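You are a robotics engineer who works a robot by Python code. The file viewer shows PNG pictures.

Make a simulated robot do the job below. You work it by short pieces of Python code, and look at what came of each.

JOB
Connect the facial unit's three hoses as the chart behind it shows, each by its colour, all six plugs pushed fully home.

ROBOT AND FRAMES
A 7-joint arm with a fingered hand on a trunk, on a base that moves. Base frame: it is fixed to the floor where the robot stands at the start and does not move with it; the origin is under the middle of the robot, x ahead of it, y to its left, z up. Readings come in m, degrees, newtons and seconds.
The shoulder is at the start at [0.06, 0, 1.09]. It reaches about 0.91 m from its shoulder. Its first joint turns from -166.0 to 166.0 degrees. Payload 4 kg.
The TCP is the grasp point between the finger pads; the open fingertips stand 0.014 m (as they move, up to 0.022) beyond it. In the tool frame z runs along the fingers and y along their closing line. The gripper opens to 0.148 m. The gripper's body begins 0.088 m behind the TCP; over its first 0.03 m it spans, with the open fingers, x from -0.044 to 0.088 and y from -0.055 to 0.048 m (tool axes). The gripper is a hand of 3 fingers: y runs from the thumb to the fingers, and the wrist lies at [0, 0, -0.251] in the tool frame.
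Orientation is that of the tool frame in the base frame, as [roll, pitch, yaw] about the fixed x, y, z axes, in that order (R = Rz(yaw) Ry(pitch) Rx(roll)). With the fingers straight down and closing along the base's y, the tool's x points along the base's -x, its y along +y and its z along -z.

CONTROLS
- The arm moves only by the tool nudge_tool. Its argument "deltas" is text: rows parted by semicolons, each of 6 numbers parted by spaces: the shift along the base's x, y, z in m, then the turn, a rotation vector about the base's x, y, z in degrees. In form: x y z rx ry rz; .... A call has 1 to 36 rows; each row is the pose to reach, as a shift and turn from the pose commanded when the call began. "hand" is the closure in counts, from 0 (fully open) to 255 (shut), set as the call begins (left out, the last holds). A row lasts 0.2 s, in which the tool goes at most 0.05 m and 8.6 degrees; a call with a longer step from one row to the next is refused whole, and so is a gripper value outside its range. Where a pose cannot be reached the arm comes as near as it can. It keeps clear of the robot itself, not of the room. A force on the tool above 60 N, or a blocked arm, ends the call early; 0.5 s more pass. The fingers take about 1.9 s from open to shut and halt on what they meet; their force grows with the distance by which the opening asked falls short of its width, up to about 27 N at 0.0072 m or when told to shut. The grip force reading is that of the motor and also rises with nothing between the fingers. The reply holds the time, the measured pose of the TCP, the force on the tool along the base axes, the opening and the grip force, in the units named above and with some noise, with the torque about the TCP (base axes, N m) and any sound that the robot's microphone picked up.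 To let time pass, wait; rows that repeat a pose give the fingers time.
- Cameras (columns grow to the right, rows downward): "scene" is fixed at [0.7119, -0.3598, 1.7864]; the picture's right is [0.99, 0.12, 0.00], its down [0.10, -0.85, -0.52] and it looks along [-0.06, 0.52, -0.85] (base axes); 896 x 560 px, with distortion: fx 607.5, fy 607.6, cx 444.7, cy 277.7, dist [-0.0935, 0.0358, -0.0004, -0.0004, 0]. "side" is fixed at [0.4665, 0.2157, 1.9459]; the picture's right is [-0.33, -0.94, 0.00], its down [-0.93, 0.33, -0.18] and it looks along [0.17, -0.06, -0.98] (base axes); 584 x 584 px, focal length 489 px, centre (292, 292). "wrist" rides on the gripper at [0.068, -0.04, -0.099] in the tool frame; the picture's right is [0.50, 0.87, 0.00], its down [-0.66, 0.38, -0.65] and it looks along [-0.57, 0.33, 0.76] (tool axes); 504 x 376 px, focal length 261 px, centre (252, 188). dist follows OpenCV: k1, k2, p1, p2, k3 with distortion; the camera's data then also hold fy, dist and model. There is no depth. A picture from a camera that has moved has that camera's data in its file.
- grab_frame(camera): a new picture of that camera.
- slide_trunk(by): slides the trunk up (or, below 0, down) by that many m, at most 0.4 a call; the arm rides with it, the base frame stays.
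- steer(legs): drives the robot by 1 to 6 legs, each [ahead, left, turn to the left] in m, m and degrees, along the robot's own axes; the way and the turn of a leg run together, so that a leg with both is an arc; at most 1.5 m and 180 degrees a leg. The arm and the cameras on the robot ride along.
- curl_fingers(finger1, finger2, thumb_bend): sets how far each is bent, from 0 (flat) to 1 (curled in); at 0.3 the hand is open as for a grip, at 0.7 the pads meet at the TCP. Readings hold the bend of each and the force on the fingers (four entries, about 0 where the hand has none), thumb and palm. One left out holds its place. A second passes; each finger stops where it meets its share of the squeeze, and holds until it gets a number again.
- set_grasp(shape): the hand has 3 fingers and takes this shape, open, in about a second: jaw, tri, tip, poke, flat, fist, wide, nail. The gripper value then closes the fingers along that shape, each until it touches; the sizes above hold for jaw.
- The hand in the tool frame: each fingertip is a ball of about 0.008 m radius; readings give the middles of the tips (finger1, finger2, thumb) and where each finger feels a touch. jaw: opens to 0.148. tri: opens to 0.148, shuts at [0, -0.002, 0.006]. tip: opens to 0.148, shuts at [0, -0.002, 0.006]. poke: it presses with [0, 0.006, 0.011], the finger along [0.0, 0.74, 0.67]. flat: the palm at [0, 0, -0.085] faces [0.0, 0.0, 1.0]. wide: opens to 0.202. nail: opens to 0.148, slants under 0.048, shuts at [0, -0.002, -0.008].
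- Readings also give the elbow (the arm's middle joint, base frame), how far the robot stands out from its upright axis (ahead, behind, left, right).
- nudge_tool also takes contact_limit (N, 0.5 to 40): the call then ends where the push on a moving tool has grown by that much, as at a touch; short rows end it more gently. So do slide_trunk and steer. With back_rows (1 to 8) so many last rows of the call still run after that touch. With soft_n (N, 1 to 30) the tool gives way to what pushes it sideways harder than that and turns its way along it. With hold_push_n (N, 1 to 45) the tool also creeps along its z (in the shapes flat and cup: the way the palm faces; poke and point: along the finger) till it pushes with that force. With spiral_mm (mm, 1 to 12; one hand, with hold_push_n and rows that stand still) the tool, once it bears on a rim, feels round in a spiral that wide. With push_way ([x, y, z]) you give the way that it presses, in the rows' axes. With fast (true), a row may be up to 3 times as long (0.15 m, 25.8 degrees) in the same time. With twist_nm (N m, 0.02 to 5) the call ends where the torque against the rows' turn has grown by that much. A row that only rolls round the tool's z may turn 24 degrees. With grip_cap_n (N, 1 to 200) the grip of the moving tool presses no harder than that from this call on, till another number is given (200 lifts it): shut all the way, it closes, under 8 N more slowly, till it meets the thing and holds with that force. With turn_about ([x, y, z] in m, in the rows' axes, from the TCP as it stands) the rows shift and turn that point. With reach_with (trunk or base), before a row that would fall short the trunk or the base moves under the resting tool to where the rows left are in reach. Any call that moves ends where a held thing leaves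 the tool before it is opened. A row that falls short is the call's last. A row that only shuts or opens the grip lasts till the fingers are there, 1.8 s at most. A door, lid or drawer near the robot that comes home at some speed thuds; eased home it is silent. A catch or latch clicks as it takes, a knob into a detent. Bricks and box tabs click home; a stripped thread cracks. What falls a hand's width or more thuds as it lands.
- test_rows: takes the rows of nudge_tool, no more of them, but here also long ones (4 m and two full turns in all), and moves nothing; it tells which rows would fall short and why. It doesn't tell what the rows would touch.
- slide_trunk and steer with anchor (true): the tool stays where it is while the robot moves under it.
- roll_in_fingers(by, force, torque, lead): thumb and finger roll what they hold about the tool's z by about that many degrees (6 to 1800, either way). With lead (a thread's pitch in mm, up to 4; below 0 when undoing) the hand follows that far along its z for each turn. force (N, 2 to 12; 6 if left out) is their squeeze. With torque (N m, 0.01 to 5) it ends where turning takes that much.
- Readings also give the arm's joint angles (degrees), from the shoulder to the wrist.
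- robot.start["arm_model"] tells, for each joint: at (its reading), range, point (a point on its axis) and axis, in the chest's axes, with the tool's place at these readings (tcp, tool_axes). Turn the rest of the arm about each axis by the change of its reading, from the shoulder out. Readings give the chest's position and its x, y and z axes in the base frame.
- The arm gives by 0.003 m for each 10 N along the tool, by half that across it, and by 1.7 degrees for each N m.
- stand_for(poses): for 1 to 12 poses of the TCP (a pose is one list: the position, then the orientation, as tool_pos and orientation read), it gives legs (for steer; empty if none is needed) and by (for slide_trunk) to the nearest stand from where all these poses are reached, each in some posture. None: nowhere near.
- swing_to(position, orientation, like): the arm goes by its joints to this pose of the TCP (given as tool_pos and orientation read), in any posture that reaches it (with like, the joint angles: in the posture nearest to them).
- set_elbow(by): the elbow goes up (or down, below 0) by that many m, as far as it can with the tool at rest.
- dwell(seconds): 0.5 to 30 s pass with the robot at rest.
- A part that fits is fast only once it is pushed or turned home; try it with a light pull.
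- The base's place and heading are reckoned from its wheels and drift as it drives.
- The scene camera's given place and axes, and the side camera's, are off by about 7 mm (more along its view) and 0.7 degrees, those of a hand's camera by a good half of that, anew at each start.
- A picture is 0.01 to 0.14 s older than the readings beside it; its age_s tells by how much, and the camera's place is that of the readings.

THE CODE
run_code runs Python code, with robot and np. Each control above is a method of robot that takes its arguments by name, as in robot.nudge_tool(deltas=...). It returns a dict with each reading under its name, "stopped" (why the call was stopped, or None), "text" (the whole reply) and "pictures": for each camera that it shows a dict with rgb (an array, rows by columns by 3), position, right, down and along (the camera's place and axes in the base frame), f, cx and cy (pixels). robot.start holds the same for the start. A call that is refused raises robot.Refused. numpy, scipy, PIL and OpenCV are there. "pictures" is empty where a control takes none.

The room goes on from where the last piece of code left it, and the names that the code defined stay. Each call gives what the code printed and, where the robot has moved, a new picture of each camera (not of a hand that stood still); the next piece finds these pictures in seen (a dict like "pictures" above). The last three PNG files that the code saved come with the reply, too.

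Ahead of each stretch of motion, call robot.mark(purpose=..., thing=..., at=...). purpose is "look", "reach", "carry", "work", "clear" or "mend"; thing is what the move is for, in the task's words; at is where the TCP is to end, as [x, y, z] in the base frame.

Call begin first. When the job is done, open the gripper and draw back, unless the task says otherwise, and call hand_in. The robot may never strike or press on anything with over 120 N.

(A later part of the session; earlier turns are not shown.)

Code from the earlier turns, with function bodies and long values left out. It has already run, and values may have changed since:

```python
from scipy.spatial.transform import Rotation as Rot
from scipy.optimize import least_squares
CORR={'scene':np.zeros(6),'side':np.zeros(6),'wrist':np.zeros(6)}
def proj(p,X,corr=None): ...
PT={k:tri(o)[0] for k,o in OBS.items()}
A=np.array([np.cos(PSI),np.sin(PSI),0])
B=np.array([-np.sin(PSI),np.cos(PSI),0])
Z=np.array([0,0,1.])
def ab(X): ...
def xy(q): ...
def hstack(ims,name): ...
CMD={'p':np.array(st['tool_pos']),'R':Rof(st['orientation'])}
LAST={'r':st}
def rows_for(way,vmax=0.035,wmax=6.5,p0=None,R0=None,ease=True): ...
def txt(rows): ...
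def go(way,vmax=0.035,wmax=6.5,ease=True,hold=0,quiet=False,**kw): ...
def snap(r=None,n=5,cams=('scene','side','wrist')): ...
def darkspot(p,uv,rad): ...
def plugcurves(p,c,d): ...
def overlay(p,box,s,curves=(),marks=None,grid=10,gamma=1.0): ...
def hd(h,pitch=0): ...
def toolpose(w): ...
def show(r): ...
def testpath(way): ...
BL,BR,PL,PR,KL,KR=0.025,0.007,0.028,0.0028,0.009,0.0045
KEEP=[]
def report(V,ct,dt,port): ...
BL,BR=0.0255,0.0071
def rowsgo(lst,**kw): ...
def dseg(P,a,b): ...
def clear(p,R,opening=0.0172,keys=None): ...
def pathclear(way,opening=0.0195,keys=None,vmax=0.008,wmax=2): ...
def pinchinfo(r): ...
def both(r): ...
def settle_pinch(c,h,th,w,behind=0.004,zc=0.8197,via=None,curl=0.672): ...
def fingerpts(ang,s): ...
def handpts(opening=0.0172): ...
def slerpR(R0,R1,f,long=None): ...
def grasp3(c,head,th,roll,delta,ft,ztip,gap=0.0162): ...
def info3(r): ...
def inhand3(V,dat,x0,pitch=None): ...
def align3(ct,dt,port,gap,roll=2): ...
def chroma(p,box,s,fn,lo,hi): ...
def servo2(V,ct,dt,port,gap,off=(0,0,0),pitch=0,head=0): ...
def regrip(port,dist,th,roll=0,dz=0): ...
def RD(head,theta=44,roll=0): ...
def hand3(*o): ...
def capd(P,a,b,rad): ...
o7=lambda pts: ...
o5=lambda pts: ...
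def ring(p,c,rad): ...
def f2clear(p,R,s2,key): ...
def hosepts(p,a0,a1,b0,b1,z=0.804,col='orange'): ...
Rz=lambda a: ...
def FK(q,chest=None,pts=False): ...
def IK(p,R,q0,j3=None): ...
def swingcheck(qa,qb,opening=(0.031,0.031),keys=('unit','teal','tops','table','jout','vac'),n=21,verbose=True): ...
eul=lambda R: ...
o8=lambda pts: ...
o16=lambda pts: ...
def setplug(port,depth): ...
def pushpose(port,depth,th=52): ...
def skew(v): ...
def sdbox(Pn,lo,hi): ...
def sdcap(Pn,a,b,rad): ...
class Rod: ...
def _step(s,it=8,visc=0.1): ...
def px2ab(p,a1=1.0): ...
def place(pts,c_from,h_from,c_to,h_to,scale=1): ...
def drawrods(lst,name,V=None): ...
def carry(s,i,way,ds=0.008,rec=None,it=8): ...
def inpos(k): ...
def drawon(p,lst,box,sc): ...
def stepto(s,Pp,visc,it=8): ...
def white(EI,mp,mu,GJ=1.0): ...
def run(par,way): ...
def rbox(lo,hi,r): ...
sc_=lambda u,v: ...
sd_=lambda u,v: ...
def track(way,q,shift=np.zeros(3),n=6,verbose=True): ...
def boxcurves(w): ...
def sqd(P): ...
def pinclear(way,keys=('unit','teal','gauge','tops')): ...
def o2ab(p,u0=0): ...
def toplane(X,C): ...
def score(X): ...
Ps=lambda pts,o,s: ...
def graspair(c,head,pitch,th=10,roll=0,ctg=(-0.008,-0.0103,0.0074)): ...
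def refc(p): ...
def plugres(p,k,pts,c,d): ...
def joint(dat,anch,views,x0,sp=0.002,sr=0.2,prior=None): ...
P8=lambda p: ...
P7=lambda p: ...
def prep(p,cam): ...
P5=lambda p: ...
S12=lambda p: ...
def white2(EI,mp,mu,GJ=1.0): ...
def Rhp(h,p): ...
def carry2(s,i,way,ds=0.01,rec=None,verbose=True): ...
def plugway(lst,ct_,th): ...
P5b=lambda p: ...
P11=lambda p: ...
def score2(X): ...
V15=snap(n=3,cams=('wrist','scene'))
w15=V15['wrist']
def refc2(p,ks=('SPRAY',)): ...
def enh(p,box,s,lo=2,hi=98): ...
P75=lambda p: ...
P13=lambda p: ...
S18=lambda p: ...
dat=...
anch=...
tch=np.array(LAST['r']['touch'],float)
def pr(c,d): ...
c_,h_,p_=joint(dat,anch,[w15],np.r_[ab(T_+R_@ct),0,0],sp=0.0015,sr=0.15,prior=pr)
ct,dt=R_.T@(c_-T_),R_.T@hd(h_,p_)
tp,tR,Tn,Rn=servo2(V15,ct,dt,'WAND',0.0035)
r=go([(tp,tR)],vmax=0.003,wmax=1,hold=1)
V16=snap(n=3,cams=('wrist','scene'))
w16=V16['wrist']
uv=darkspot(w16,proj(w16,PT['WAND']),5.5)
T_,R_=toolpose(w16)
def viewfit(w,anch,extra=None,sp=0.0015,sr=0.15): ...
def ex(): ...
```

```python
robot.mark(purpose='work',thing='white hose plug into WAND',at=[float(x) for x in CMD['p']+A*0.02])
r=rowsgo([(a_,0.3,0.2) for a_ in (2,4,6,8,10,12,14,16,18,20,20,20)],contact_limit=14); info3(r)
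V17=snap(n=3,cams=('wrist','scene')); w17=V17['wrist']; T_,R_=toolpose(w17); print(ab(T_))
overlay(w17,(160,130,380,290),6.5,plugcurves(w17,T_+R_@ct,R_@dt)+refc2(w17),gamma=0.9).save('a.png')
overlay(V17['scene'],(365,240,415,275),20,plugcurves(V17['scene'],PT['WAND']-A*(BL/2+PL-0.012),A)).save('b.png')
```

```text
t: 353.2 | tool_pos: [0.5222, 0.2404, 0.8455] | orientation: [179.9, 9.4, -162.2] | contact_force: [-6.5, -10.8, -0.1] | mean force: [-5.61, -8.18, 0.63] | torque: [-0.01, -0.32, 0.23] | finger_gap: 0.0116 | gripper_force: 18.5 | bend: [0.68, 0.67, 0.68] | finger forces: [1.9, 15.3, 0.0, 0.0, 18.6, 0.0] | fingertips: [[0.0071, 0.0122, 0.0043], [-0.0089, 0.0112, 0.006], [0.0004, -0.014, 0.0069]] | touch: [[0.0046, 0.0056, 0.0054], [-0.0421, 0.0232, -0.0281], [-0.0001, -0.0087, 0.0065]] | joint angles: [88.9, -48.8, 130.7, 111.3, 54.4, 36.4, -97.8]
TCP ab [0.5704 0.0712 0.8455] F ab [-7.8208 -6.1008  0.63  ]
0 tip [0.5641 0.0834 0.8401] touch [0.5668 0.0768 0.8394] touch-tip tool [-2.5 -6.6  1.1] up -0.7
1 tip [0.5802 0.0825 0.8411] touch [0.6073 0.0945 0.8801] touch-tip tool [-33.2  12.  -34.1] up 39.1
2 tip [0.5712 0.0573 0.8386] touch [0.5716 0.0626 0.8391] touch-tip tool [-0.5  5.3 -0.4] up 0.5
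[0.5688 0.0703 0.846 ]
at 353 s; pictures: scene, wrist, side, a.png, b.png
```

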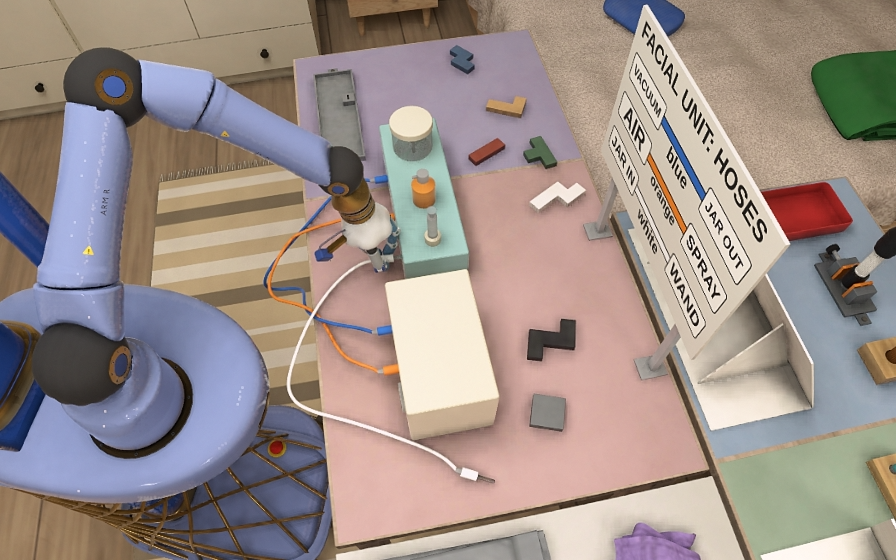

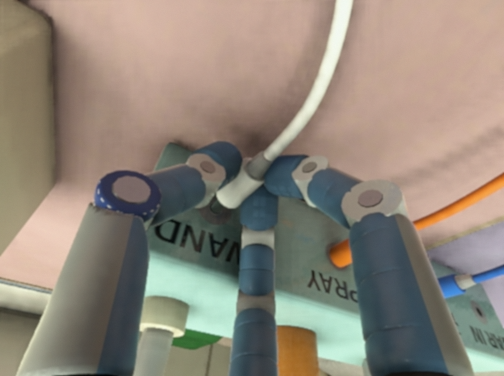

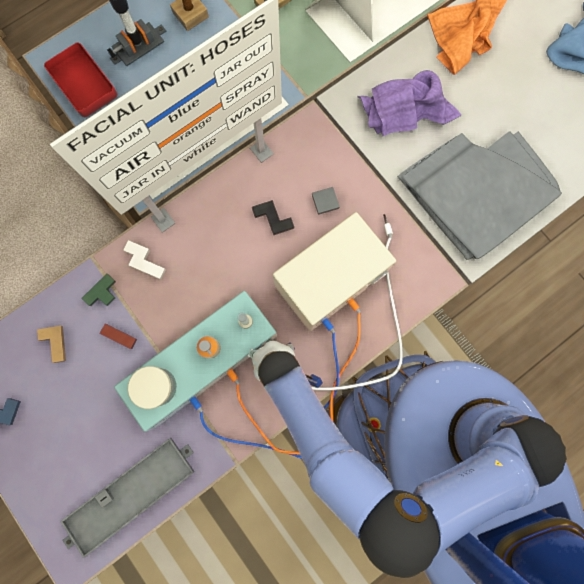

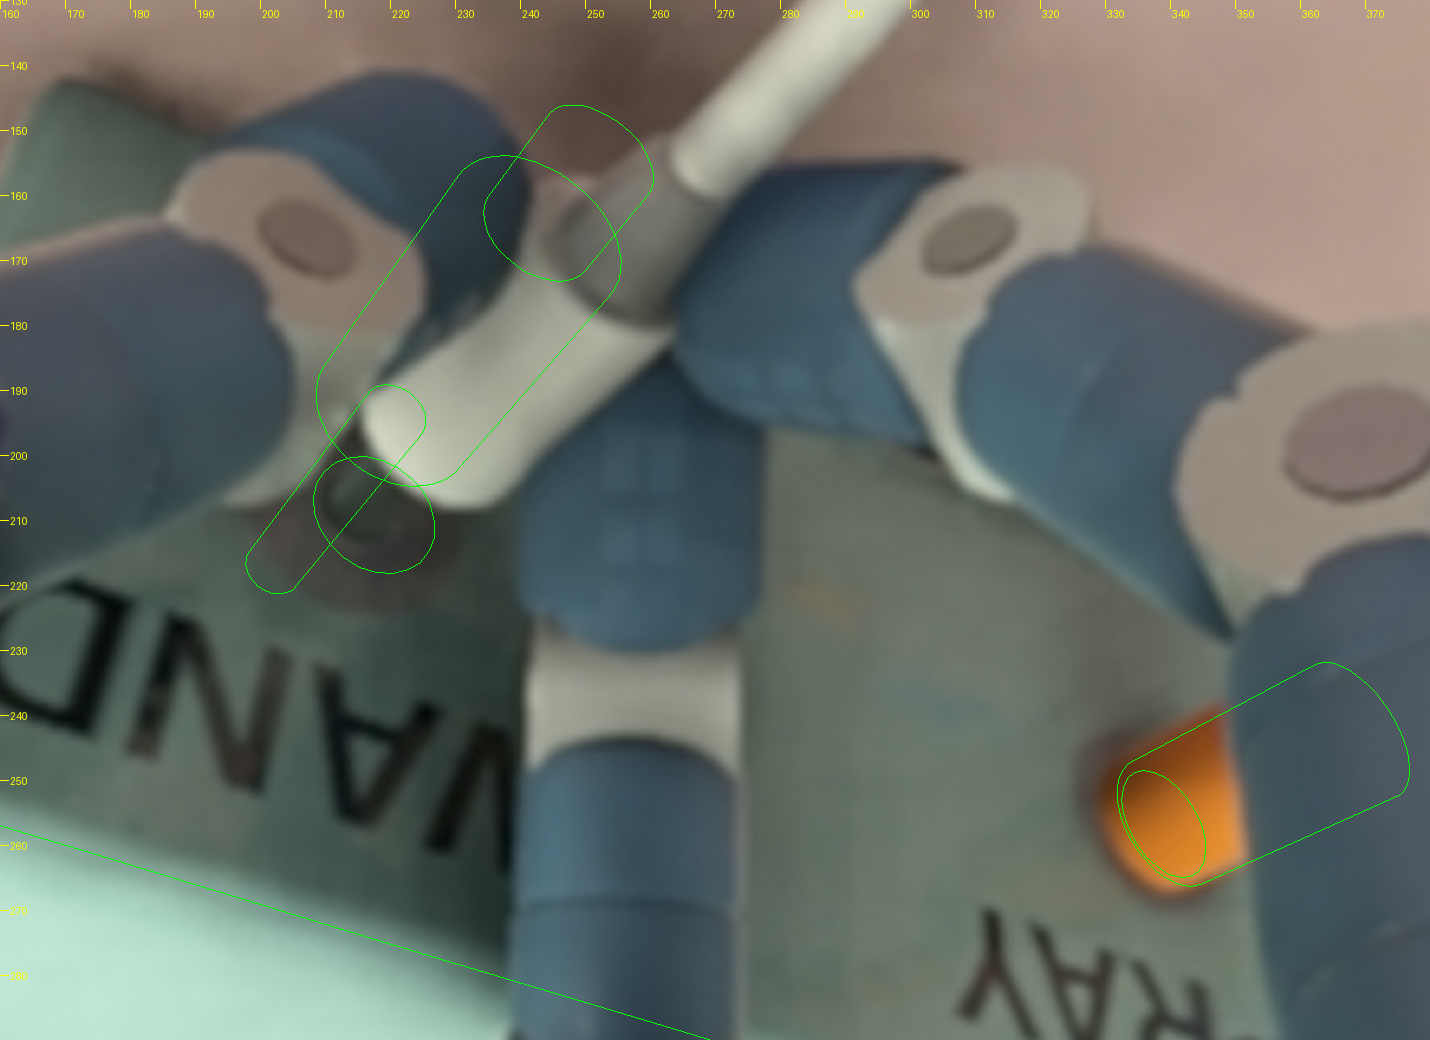

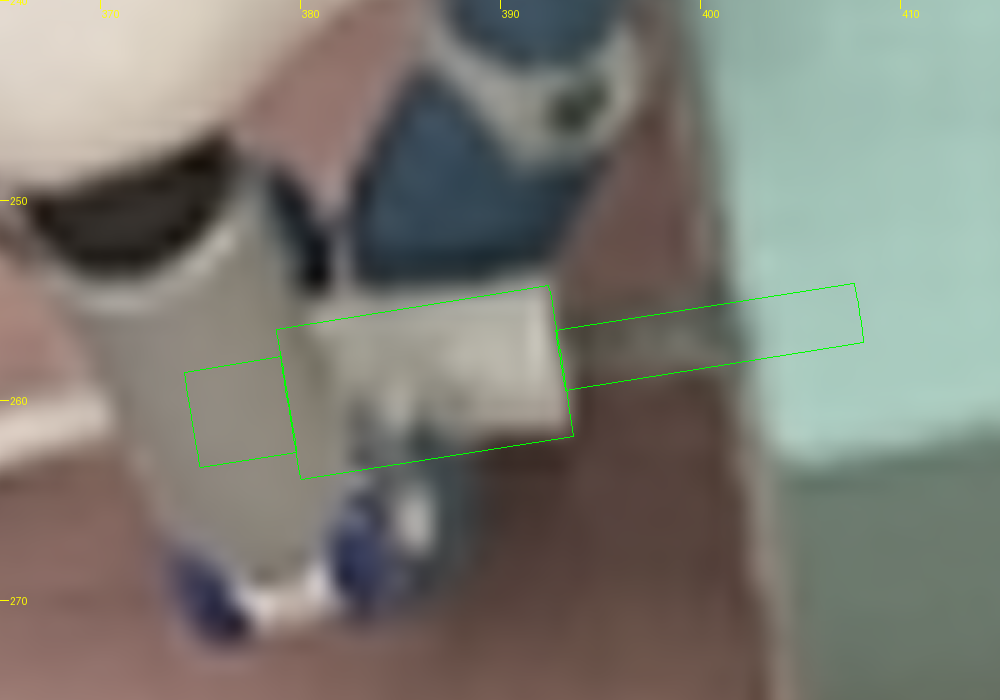

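```python
r=rowsgo([(-2.5,0,0),(-4.5,0,0)]); info3(r)
r=robot.curl_fingers(finger1=0.60,finger2=0.657,thumb_bend=0.60); LAST['r']=r; show(r); info3(r)
V18=snap(n=4,cams=('wrist','scene')); w18=V18['wrist']; T_,R_=toolpose(w18); print(ab(T_))
cP=PT['WAND']-A*(BL/2+PL-0.012)
overlay(w18,(160,130,380,290),6.5,plugcurves(w18,cP,A)+refc2(w18),gamma=0.9).save('a.png')
overlay(V18['scene'],(365,240,415,275),20,plugcurves(V18['scene'],cP,A)).save('b.png')
```

```text
t: 354.2 | tool_pos: [0.5197, 0.2421, 0.8452] | orientation: [179.7, 9.4, -162.7] | contact_force: [1.7, -1.9, 0.0] | torque: [0.01, -0.06, 0.11] | finger_gap: 0.0109 | gripper_force: 9.1 | bend: [0.68, 0.67, 0.66] | finger forces: [1.4, 7.3, 0.0, 0.1, 9.1, 0.0] | fingertips: [[0.01, 0.0062, 0.006], [-0.0108, 0.0073, 0.0064], [0.0, -0.0176, 0.0072]] | touch: [[0.0075, -0.0002, 0.0056], [-0.0096, 0.0016, 0.0069], [-0.0001, -0.0135, 0.0072]] | joint angles: [88.7, -48.7, 130.7, 111.3, 54.5, 36.6, -97.3]
TCP ab [0.5686 0.0736 0.8452] F ab [ 1.0459 -2.3251  0.    ]
0 tip [0.5597 0.0799 0.8377] touch [0.5621 0.0735 0.8384] touch-tip tool [-2.5 -6.4 -0.4] up 0.8
1 tip [0.5803 0.0809 0.8407] touch [0.5792 0.0752 0.84  ] touch-tip tool [ 1.2 -5.7  0.5] up -0.7
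2 tip [0.5697 0.0561 0.838 ] touch [0.5698 0.0602 0.838 ] touch-tip tool [-0.1  4.1  0. ] up 0.0
t: 355.5 | tool_pos: [0.5199, 0.2428, 0.8468] | orientation: [179.5, 9.3, -162.9] | contact_force: [-1.3, -1.2, 1.8] | mean force: [-3.15, -4.46, -0.49] | torque: [0.05, -0.07, 0.0] | finger_gap: 0.0322 | gripper_force: 0.9 | bend: [0.6, 0.63, 0.59] | finger forces: [0.0, 1.9, 0.0, 0.0, 0.1, 0.0] | fingertips: [[0.0221, 0.0127, 0.0063], [-0.0136, 0.0132, 0.0078], [0.0, -0.0294, 0.007]] | touch: [-, [-0.0442, 0.0242, -0.027], -] | joint angles: [88.6, -48.5, 130.8, 111.5, 54.7, 36.5, -97.2]
TCP ab [0.569  0.0742 0.8468] F ab [-4.3511 -3.2988 -0.49  ]
0 tip [0.5483 0.0872 0.8371] no touch
1 tip [0.5838 0.0874 0.8414] touch [0.6084 0.0979 0.8808] touch-tip tool [-30.6  11.  -34.8] up 39.4
2 tip [0.5699 0.0449 0.8396] no touch
[0.5687 0.0735 0.8469]
at 356 s; pictures: scene, wrist, side, a.png, b.png
```

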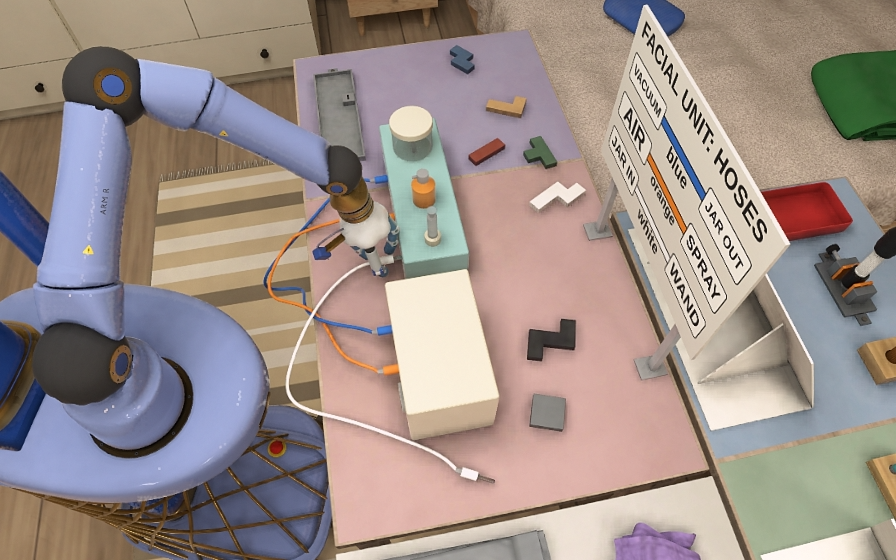

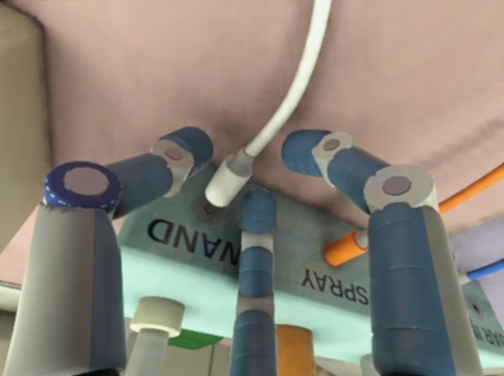

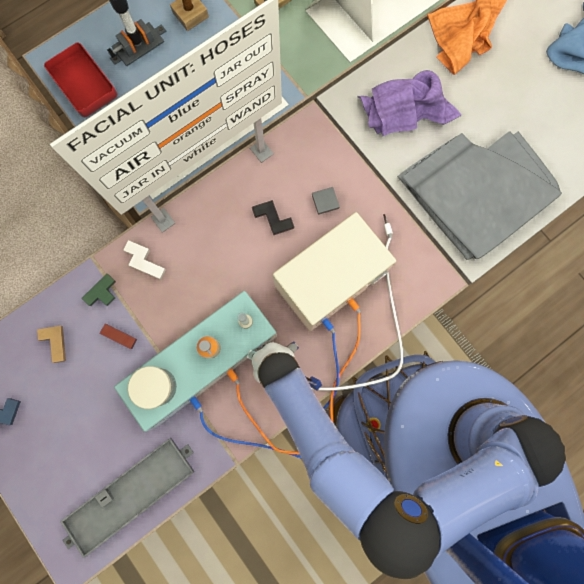

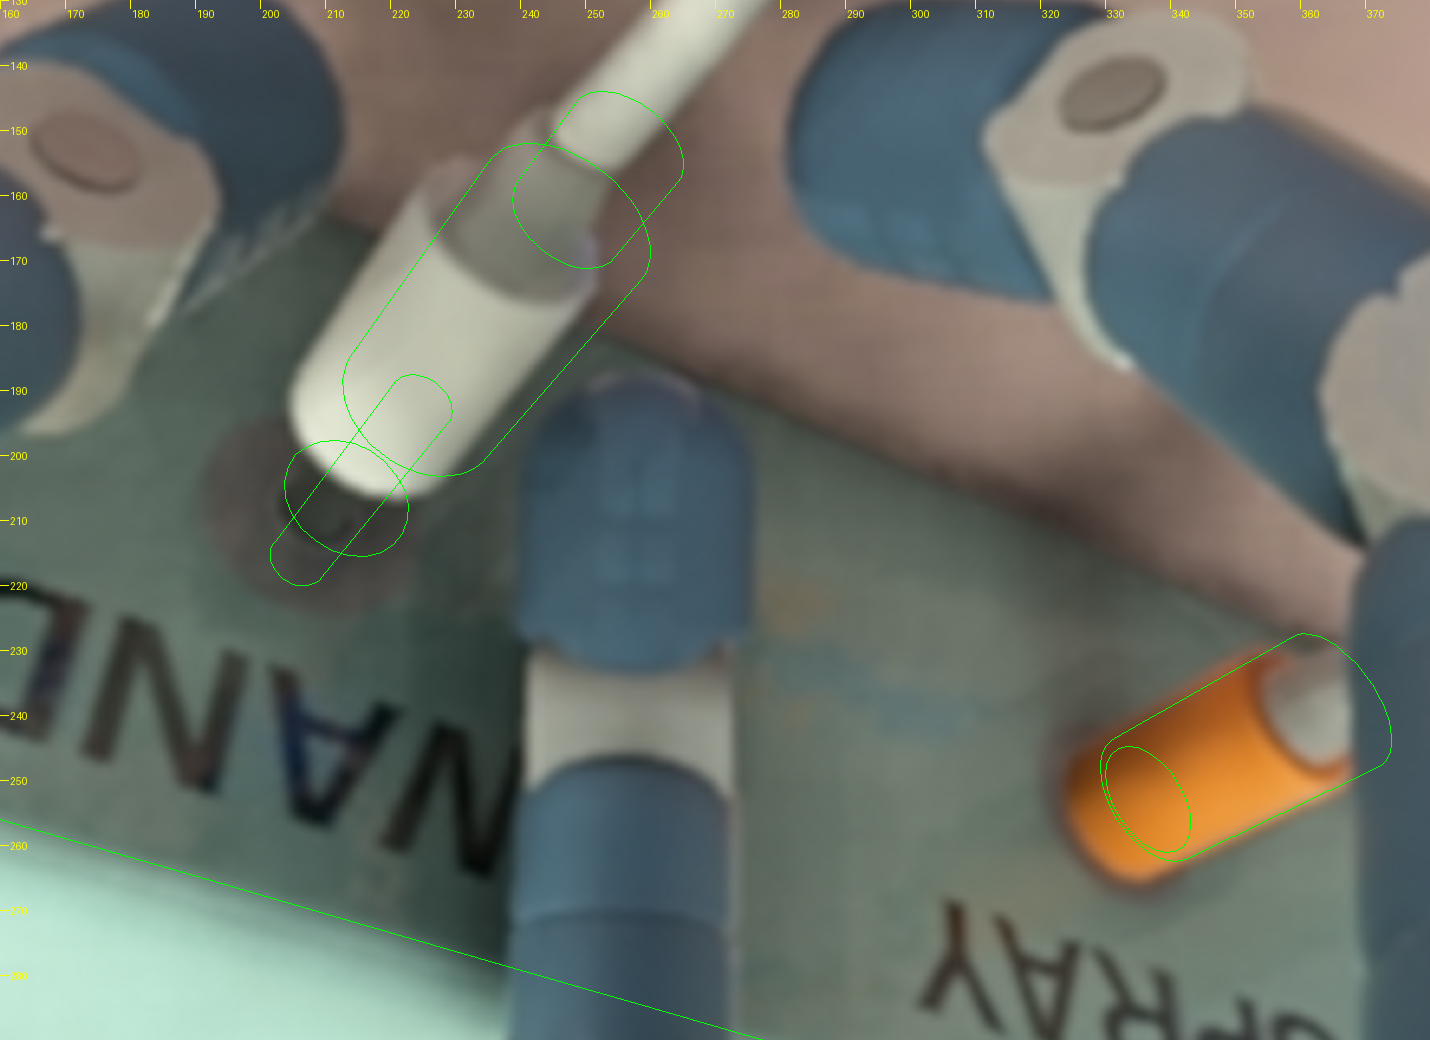

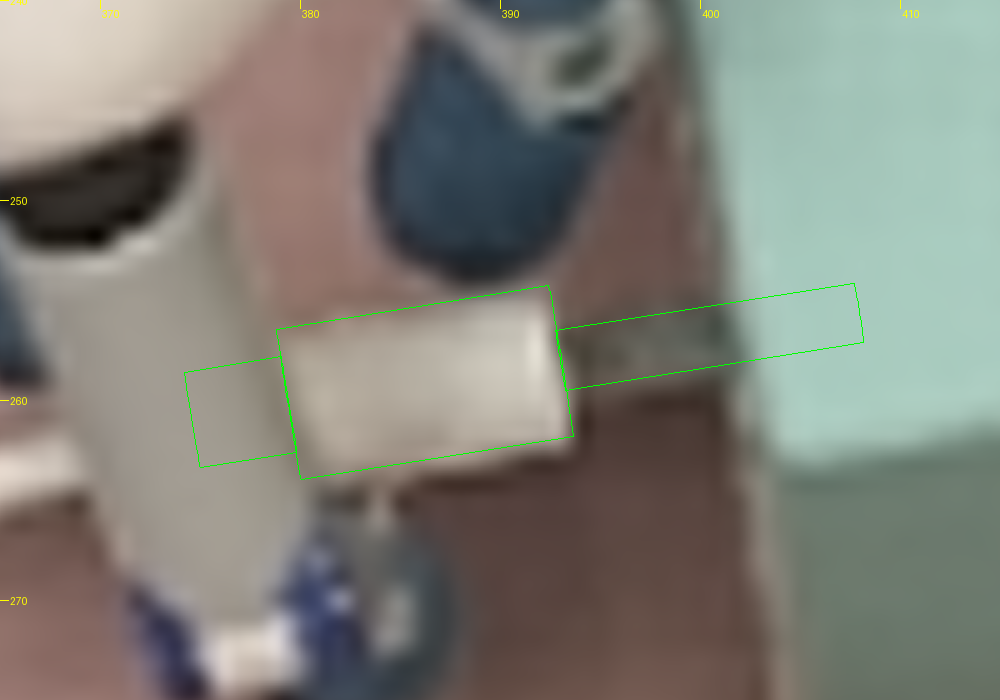

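```python
OFF=tp-toolpose(w16)[0]; print(ab(OFF)*1000)
pp,Rr=pushpose('WAND',0.012); p0=CMD['p'].copy(); R0=CMD['R'].copy(); pc_=pp+OFF
way=[(p0+xy([-0.007,-0.001,0.007]),slerpR(R0,Rr,0.2)),(pc_+Z*0.006+B*0.001-A*0.001,slerpR(R0,Rr,0.7)),(pc_,Rr)]
tp_=testpath(way+[(pc_+A*0.023,Rr)]); print(tp_)
CMD['p']=p0-OFF; cl=pathclear([(p-OFF,R) for p,R in way],(0.0265,0.017,0.0285),('teal','plug','table','unit','tops')); CMD['p']=p0; print(cl)
if 'every row' in tp_ and cl['plug']>0:
    r=go(way,vmax=0.008,wmax=7); info3(r)
    V19=snap(n=4,cams=('wrist','scene')); w19=V19['wrist']; T_,R_=toolpose(w19); print(ab(T_),ab(pp))
    overlay(w19,(160,100,380,240),6.5,plugcurves(w19,cP,A)+refc2(w19),gamma=0.9).save('a.png')
    overlay(V19['scene'],(355,235,415,280),16,plugcurves(V19['scene'],cP,A)).save('b.png')
```

```text
[ 2.6022 -1.6288  0.6069]
would fall short: row 2, 3, 4 (row 2: the arm would meet the robot's body; short by 0.001 m and 6.0 degrees; another posture of the arm reaches the last pose; with reach_with the robot looks for a place from which the rows are in reach)
{'unit': 51.4, 'teal': 3.9, 'tops': 21.0, 'plug': 0.1, 'table': 24.1}
at 356 s; pictures: scene, wrist, side
```

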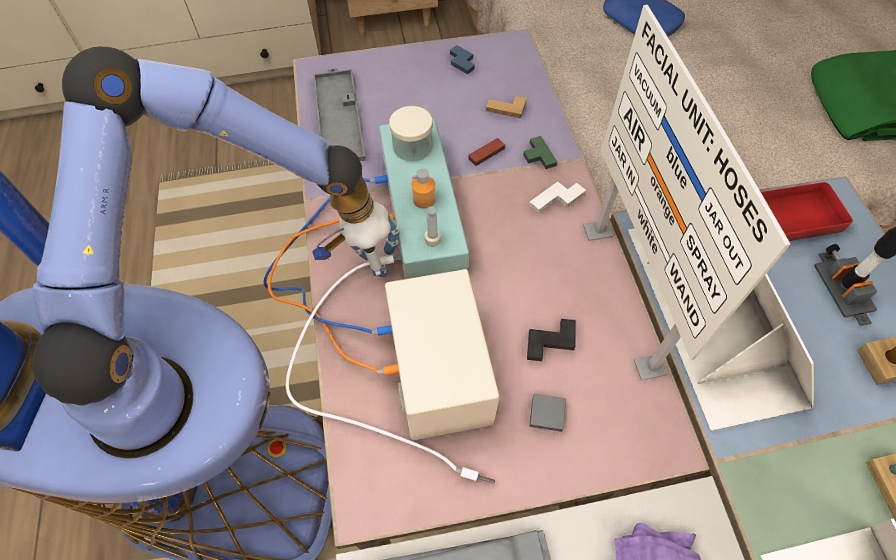

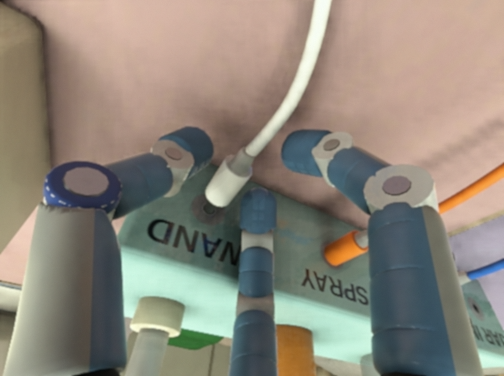

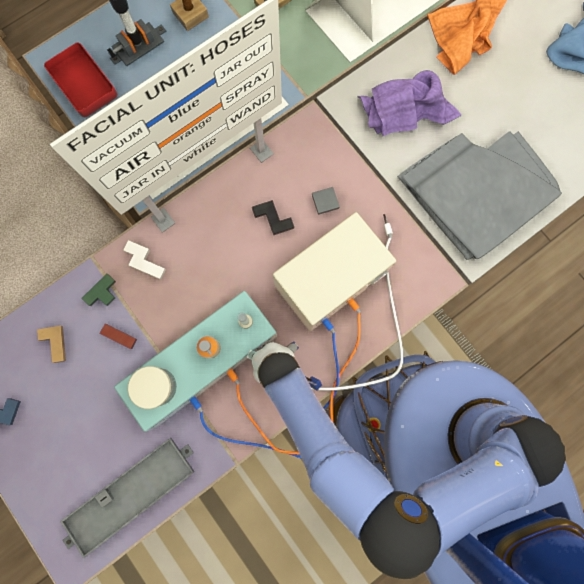

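```python
qn=np.array(LAST['r']['joint angles'],float)
for th in (52,46,42,38,34):
    pp,Rr=pushpose('WAND',0.012,th); pc_=pp+OFF
    way=[(p0+xy([-0.007,-0.001,0.007]),slerpR(R0,Rr,0.2)),(pc_+Z*0.006+B*0.001-A*0.001,slerpR(R0,Rr,0.7)),(pc_,Rr)]
    print(th,testpath(way+[(pc_+A*0.023,Rr)])[:150]); print('   ',clear(pp+A*0.018,Rr,(0.0105,0.017,0.0105),('teal','tops','table','unit')))
    for j3_ in (130,140,146.5):
        q,e=IK(pc_,Rr,np.array([75,-50,j3_,130,35,-15,-24.]),j3_); print('    ',q,e,'elbow',ab(FK(q,pts=True)[2][3]).round(3))
print(LAST['r']['elbow'], ab(LAST['r']['elbow']))
```

```text
52 would fall short: row 2, 3, 4 (row 2: the arm would meet the robot's body; short by 0.001 m and 6.0 degrees; another posture of the arm reaches the la
    {'unit': 62.9, 'teal': 4.5, 'tops': 31.0, 'table': 28.7}
     [ 63.2 -58.4 130.  134.6  25.  -20.6 -10.9] 0.0 elbow [0.157 0.119 1.248]
     [ 72.1 -51.  140.  134.6  41.6 -26.6 -33.3] 0.0 elbow [0.2   0.099 1.282]
     [ 78.1 -47.7 146.5 134.6  47.1 -30.7 -42. ] 0.0 elbow [0.224 0.086 1.296]
46 would fall short: row 2, 3, 4 (row 2: the arm would meet the robot's body; short by 0.001 m and 3.0 degrees; another posture of the arm reaches the la
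    {'unit': 62.1, 'teal': 3.6, 'tops': 28.6, 'table': 31.1}
     [ 66.9 -53.4 130.  133.5  13.6 -15.9  -6.3] 0.0 elbow [0.178 0.105 1.274]
     [ 75.5 -46.8 140.  133.5  37.1 -20.1 -34.8] 0.0 elbow [0.215 0.082 1.302]
     [ 81.3 -43.7 146.5 133.5  45.  -23.6 -45.5] 0.0 elbow [0.237 0.068 1.314]
42 would fall short: row 3, 4 (row 3: the arm would meet the robot's body; short by 0.005 m and 10.0 degrees; another posture of the arm reaches the last
    {'unit': 61.5, 'teal': 1.5, 'tops': 26.5, 'table': 31.1}
     [ 69.3 -50.7 130.  132.4   1.8 -12.5   1.6] 0.0 elbow [0.191 0.096 1.287]
     [ 77.7 -44.4 140.  132.4  33.7 -15.4 -35. ] 0.0 elbow [0.224 0.072 1.313]
     [ 83.4 -41.6 146.5 132.4  44.5 -18.6 -48.3] 0.0 elbow [0.244 0.057 1.324]
38 would fall short: row 3 (row 3: the arm would meet the robot's body; short by 0.003 m and 6.0 degrees; another posture of the arm reaches the last pos
    {'unit': 60.9, 'teal': -0.5, 'tops': 24.5, 'table': 31.1}
     [ 71.6 -48.5 130.  131.  -18.4  -9.5  18.2] 0.0 elbow [0.202 0.088 1.297]
     [ 79.9 -42.6 140.  131.   28.9 -10.4 -33.4] 0.0 elbow [0.233 0.063 1.321]
     [ 85.5 -39.8 146.5 131.   45.2 -13.2 -52. ] 0.0 elbow [0.251 0.048 1.331]
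34 every row is in reach
    {'unit': 60.3, 'teal': -2.4, 'tops': 22.6, 'table': 31.1}
     [ 73.9 -46.8 130.  129.3 -51.2  -8.2  47.8] 0.0 elbow [0.212 0.08  1.305]
     [ 82.  -41.1 140.  129.2  16.9  -5.2 -24.2] 0.0 elbow [0.241 0.055 1.327]
     [ 87.5 -38.5 146.5 129.2  48.9  -7.8 -58.4] 0.0 elbow [0.258 0.04  1.337]
[0.2443, 0.1536, 1.2998] [0.2793 0.0725 1.2998]
at 356 s; pictures: scene, wrist, side
```

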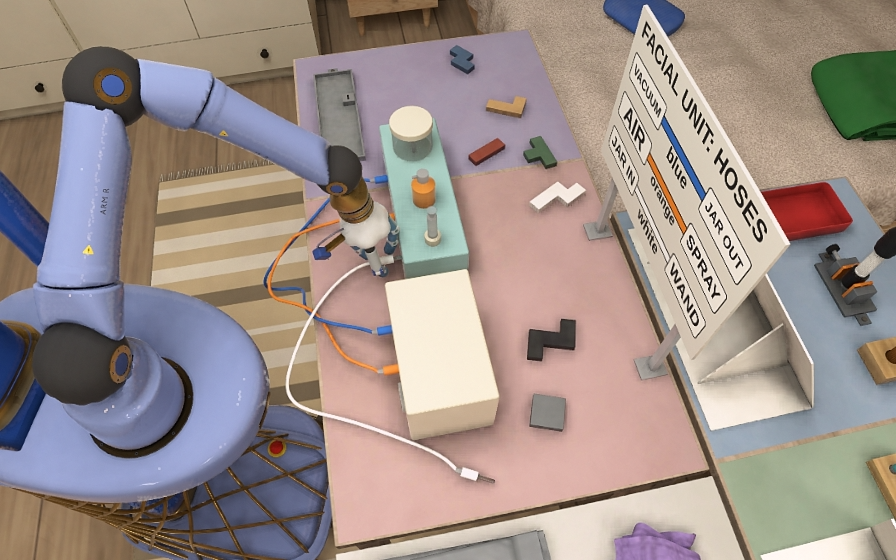

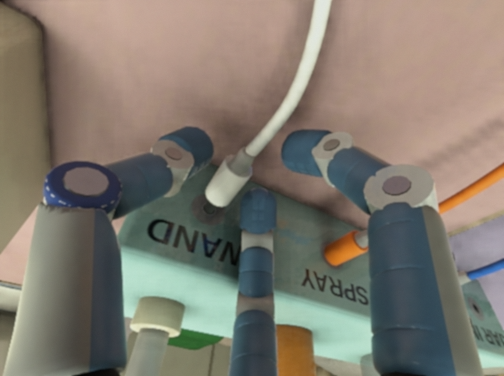

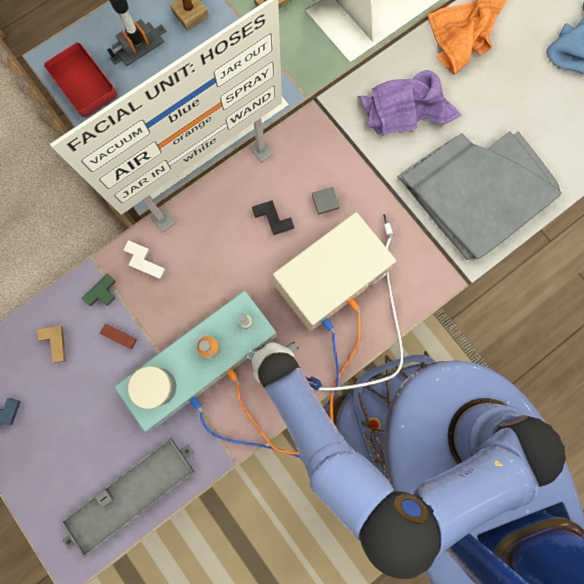

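```python
def RA(deg): return Rot.from_rotvec(A*np.radians(deg)).as_matrix()
res=[]
for th in (52,46):
  pp,Rr=pushpose('WAND',0.012,th); pc_=pp+OFF
  for rm,re in [(0,0),(8,0),(-8,0),(16,0),(-16,0),(8,8),(-8,-8),(15,15),(-15,-15)]:
    Re=RA(re)@Rr
    way=[(p0+xy([-0.007,-0.001,0.007]),RA(rm*0.5)@slerpR(R0,Rr,0.2)),(p0+xy([-0.008,-0.002,0.008]),RA(rm)@slerpR(R0,Rr,0.45)),(pc_+Z*0.006+B*0.001-A*0.001,RA(rm)@slerpR(R0,Rr,0.7)),(pc_,Re)]
    print(th,rm,re,testpath(way+[(pc_+A*0.023,Re)])[:120])
```

```text
52 0 0 would fall short: row 3, 4, 5 (row 3: the arm would meet the robot's body; short by 0.002 m and 6.0 degrees; another pos
52 8 0 would fall short: row 4, 5 (row 4: the arm would meet the robot's body; short by 0.006 m and 16.0 degrees; another postu
52 -8 0 every row is in reach
52 16 0 would fall short: row 4, 5 (row 4: the arm would meet the robot's body; short by 0.005 m and 15.0 degrees; another postu
52 -16 0 would fall short: row 3, 4, 5 (row 3: the arm would meet the robot's body; short by 0.004 m and 12.0 degrees; another po
52 8 8 would fall short: row 4, 5 (row 4: the arm would meet the robot's body; short by 0.006 m and 15.0 degrees; another postu
52 -8 -8 every row is in reach
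52 15 15 would fall short: row 4, 5 (row 4: the arm would meet the robot's body; short by 0.006 m and 15.0 degrees; another postu
52 -15 -15 would fall short: row 3, 4, 5 (row 3: the arm would meet the robot's body; short by 0.003 m and 9.0 degrees; another pos
46 0 0 would fall short: row 4, 5 (row 4: the arm would meet the robot's body; short by 0.004 m and 10.0 degrees; another postu
46 8 0 would fall short: row 4, 5 (row 4: the arm would meet the robot's body; short by 0.005 m and 10.0 degrees; another postu
46 -8 0 every row is in reach
46 16 0 would fall short: row 4, 5 (row 4: the arm would meet the robot's body; short by 0.003 m and 9.0 degrees; another postur
46 -16 0 would fall short: row 3 (row 3: the arm would meet the robot's body; short by 0.003 m and 9.0 degrees; another posture o
46 8 8 would fall short: row 4, 5 (row 4: the arm would meet the robot's body; short by 0.005 m and 11.0 degrees; another postu
46 -8 -8 every row is in reach
46 15 15 would fall short: row 4, 5 (row 4: the arm would meet the robot's body; short by 0.003 m and 7.0 degrees; another postur
46 -15 -15 would fall short: row 3, 4 (row 3: the arm would meet the robot's body; short by 0.002 m and 6.0 degrees; another postur
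at 356 s; pictures: scene, wrist, side
```

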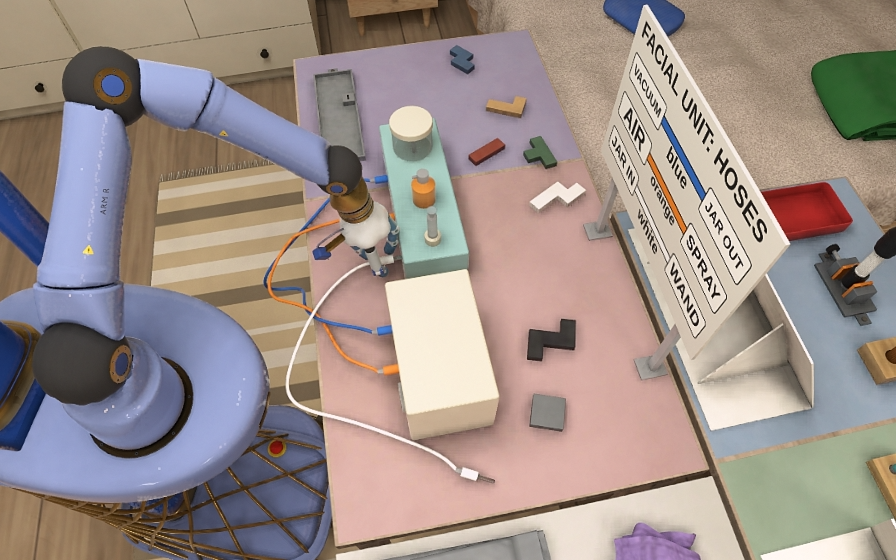

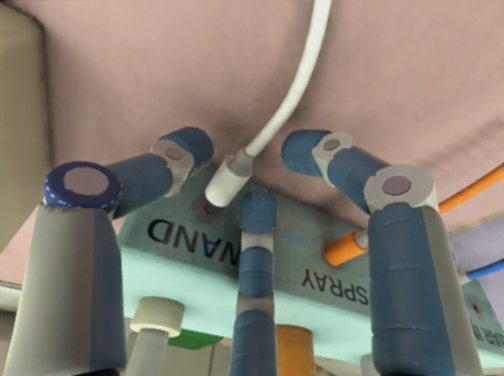

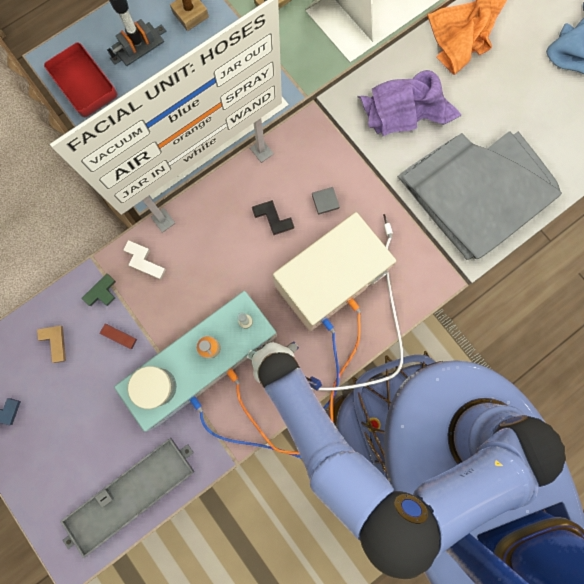

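```python
pp,Rr=pushpose('WAND',0.012,52); pc_=pp+OFF; okway=None
for rm in (-6,-10,-8):
    way=[(p0+xy([-0.007,0.0,0.008]),RA(rm*0.5)@slerpR(R0,Rr,0.2)),(p0+xy([-0.008,-0.001,0.011]),RA(rm)@slerpR(R0,Rr,0.45)),(pc_+Z*0.008+B*0.002-A*0.001,RA(rm)@slerpR(R0,Rr,0.7)),(pc_,Rr)]
    rows=rows_for(way,0.008,6); t_=robot.test_rows(deltas=txt(rows))['text'].split('\n')[0]
    CMD['p']=p0-OFF; cl=pathclear([(p-OFF,R) for p,R in way],(0.0265,0.017,0.0285),('teal','plug','table','unit','tops')); CMD['p']=p0; print(rm,len(rows),t_[:100],cl)
    if 'every row' in t_ and cl['plug']>0: okway=way
if okway:
    r=go(okway,vmax=0.008,wmax=6); info3(r)
    V19=snap(n=4,cams=('wrist','scene')); w19=V19['wrist']; T_,R_=toolpose(w19); print(ab(T_),ab(pp))
    overlay(w19,(160,100,380,240),6.5,plugcurves(w19,cP,A)+refc2(w19),gamma=0.9).save('a.png')
    overlay(V19['scene'],(355,235,415,280),16,plugcurves(V19['scene'],cP,A)).save('b.png')
```

```text
-6 11 every row is in reach {'unit': 53.1, 'teal': 4.1, 'tops': 21.2, 'plug': 0.2, 'table': 24.1}
-10 12 every row is in reach {'unit': 53.5, 'teal': 4.0, 'tops': 21.1, 'plug': 0.2, 'table': 24.1}
-8 12 every row is in reach {'unit': 53.3, 'teal': 4.0, 'tops': 21.2, 'plug': 0.2, 'table': 24.1}
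t: 358.2 | tool_pos: [0.5152, 0.2347, 0.8477] | orientation: [147.6, 42.9, 154.9] | contact_force: [-1.0, -0.6, 0.1] | torque: [-0.01, -0.02, -0.02] | finger_gap: 0.0309 | gripper_force: 0.0 | bend: [0.6, 0.65, 0.59] | finger forces: [0.0, 0.0, 0.0, 0.0, 0.1, 0.0] | fingertips: [[0.0224, 0.0125, 0.0068], [-0.0152, 0.0086, 0.006], [-0.0004, -0.0265, 0.0063]] | joint angles: [78.1, -49.0, 146.4, 134.3, 45.4, -30.7, -39.8]
TCP ab [0.5621 0.0679 0.8477] F ab [-1.1346 -0.2695  0.1   ]
0 tip [0.5591 0.0899 0.8332] no touch
1 tip [0.5776 0.0679 0.8577] no touch
2 tip [0.5591 0.0448 0.8337] no touch
[0.5611 0.0681 0.8486] [0.5593 0.0681 0.848 ]
at 358 s; pictures: scene, wrist, side, a.png, b.png
```

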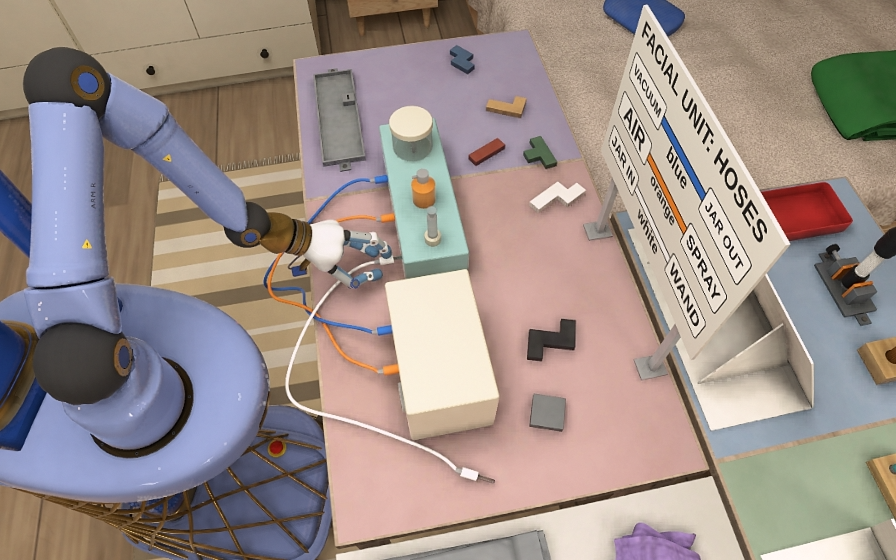

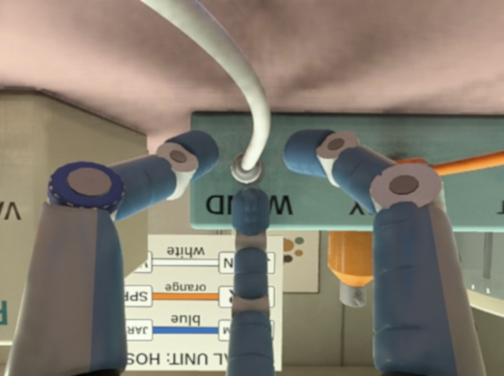

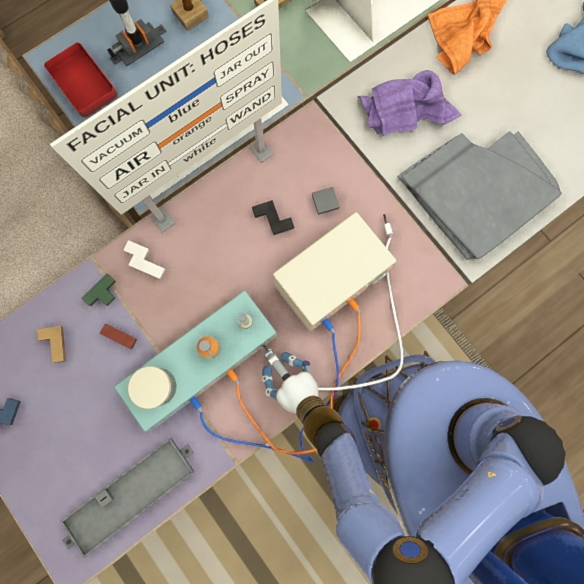

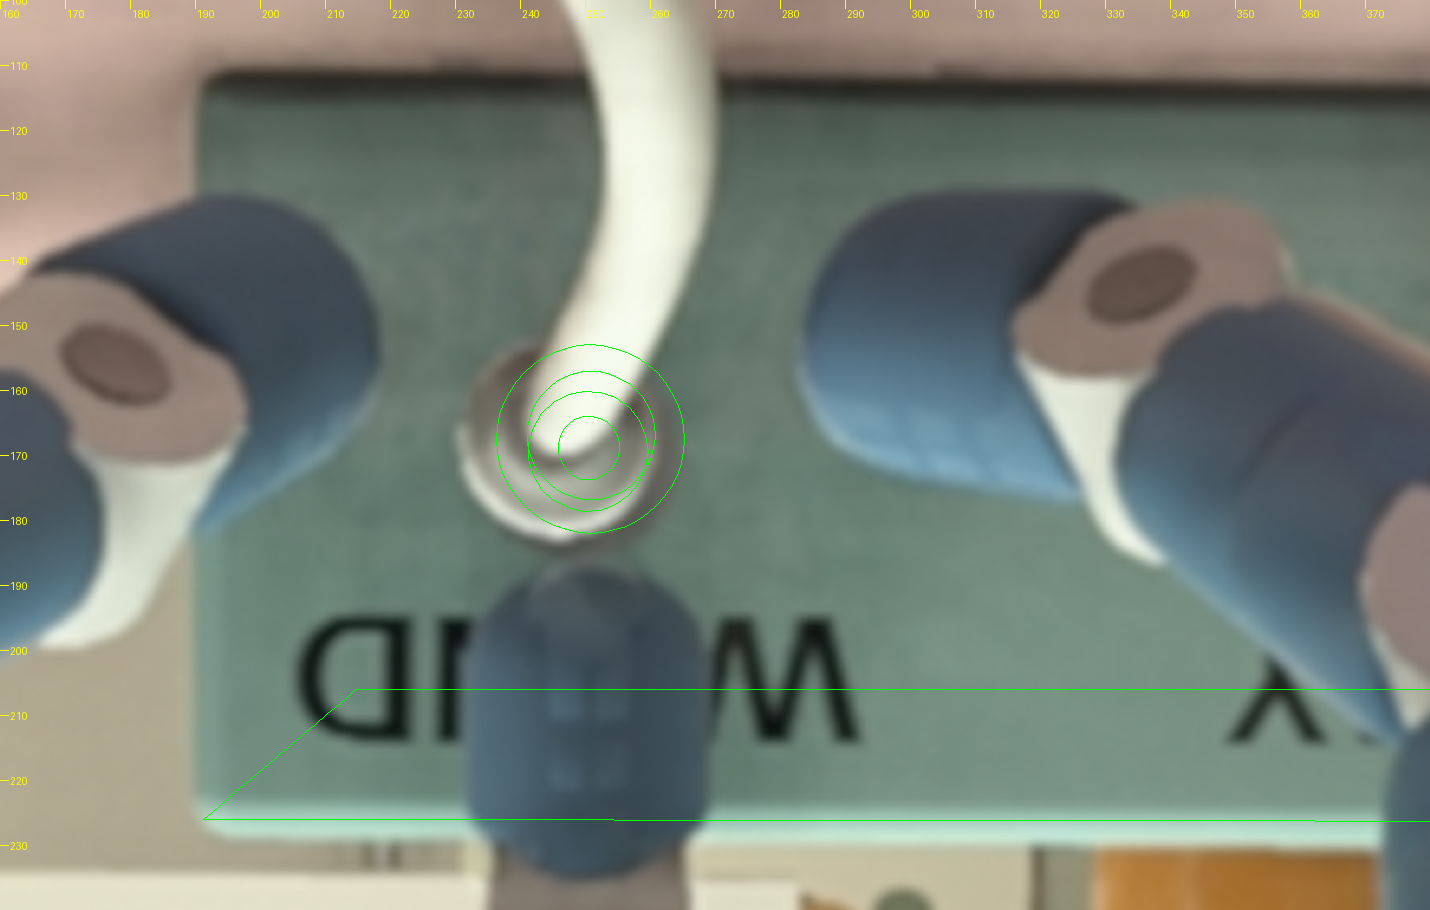

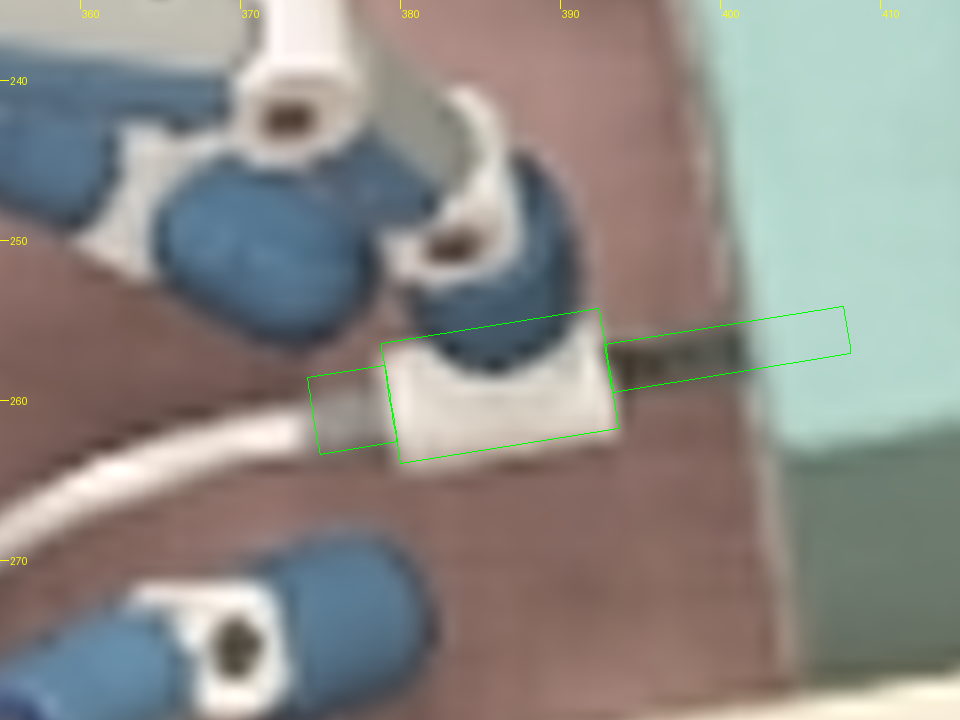

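```python
r=rowsgo([(0,-1.2,0)])
r=robot.curl_fingers(finger1=0.695,thumb_bend=0.695); LAST['r']=r; show(r); info3(r)
t_=robot.test_rows(deltas=txt(np.array([np.r_[A*0.024,0,0,0]])))['text'].split('\n')[0]; print(t_)
V20=snap(n=3,cams=('wrist','scene'))
overlay(V20['wrist'],(160,100,380,240),6.5,[],gamma=0.9).save('a.png')
overlay(V20['scene'],(355,235,415,280),16,plugcurves(V20['scene'],cP,A)).save('b.png')
```

```text
t: 358.8 | tool_pos: [0.5155, 0.2353, 0.8472] | orientation: [147.6, 42.8, 155.0] | contact_force: [-0.6, -0.3, -0.7] | torque: [0.02, -0.01, 0.0] | finger_gap: 0.0309 | gripper_force: 0.0 | bend: [0.6, 0.65, 0.59] | finger forces: [0.0, 0.1, 0.0, 0.0, 0.0, 0.0] | fingertips: [[0.0224, 0.0125, 0.0068], [-0.0152, 0.0086, 0.006], [-0.0004, -0.0265, 0.0063]] | joint angles: [76.9, -50.0, 145.1, 134.3, 43.9, -30.1, -37.5]
TCP ab [0.5625 0.0684 0.8472] F ab [-0.6626 -0.1045 -0.7   ]
t: 360.0 | tool_pos: [0.514, 0.2323, 0.8478] | orientation: [147.2, 43.1, 154.7] | contact_force: [-3.9, -4.1, -0.1] | mean force: [-1.86, -1.63, 0.11] | torque: [0.0, 0.0, 0.03] | finger_gap: 0.0041 | gripper_force: 8.3 | bend: [0.66, 0.65, 0.69] | finger forces: [6.6, 0.2, 0.0, 0.0, 9.2, 0.0] | fingertips: [[0.0107, 0.0072, 0.008], [-0.0152, 0.0086, 0.006], [0.0, -0.008, 0.0045]] | touch: [[0.0068, 0.0059, 0.01], -, [0.0004, -0.0037, 0.0069]] | joint angles: [76.9, -50.0, 145.4, 134.7, 43.9, -30.7, -37.1]
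TCP ab [0.5602 0.066  0.8478] F ab [-2.2658 -0.9913  0.11  ]
0 tip [0.5629 0.0776 0.8384] touch [0.5662 0.0746 0.8393] touch-tip tool [-3.9 -1.3  2. ] up 0.9
1 tip [0.5756 0.066  0.8579] no touch
2 tip [0.5613 0.0591 0.8419] touch [0.5643 0.063  0.8418] touch-tip tool [0.4 4.3 2.4] up -0.0
every row is in reach
at 360 s; pictures: scene, wrist, side, a.png, b.png
```

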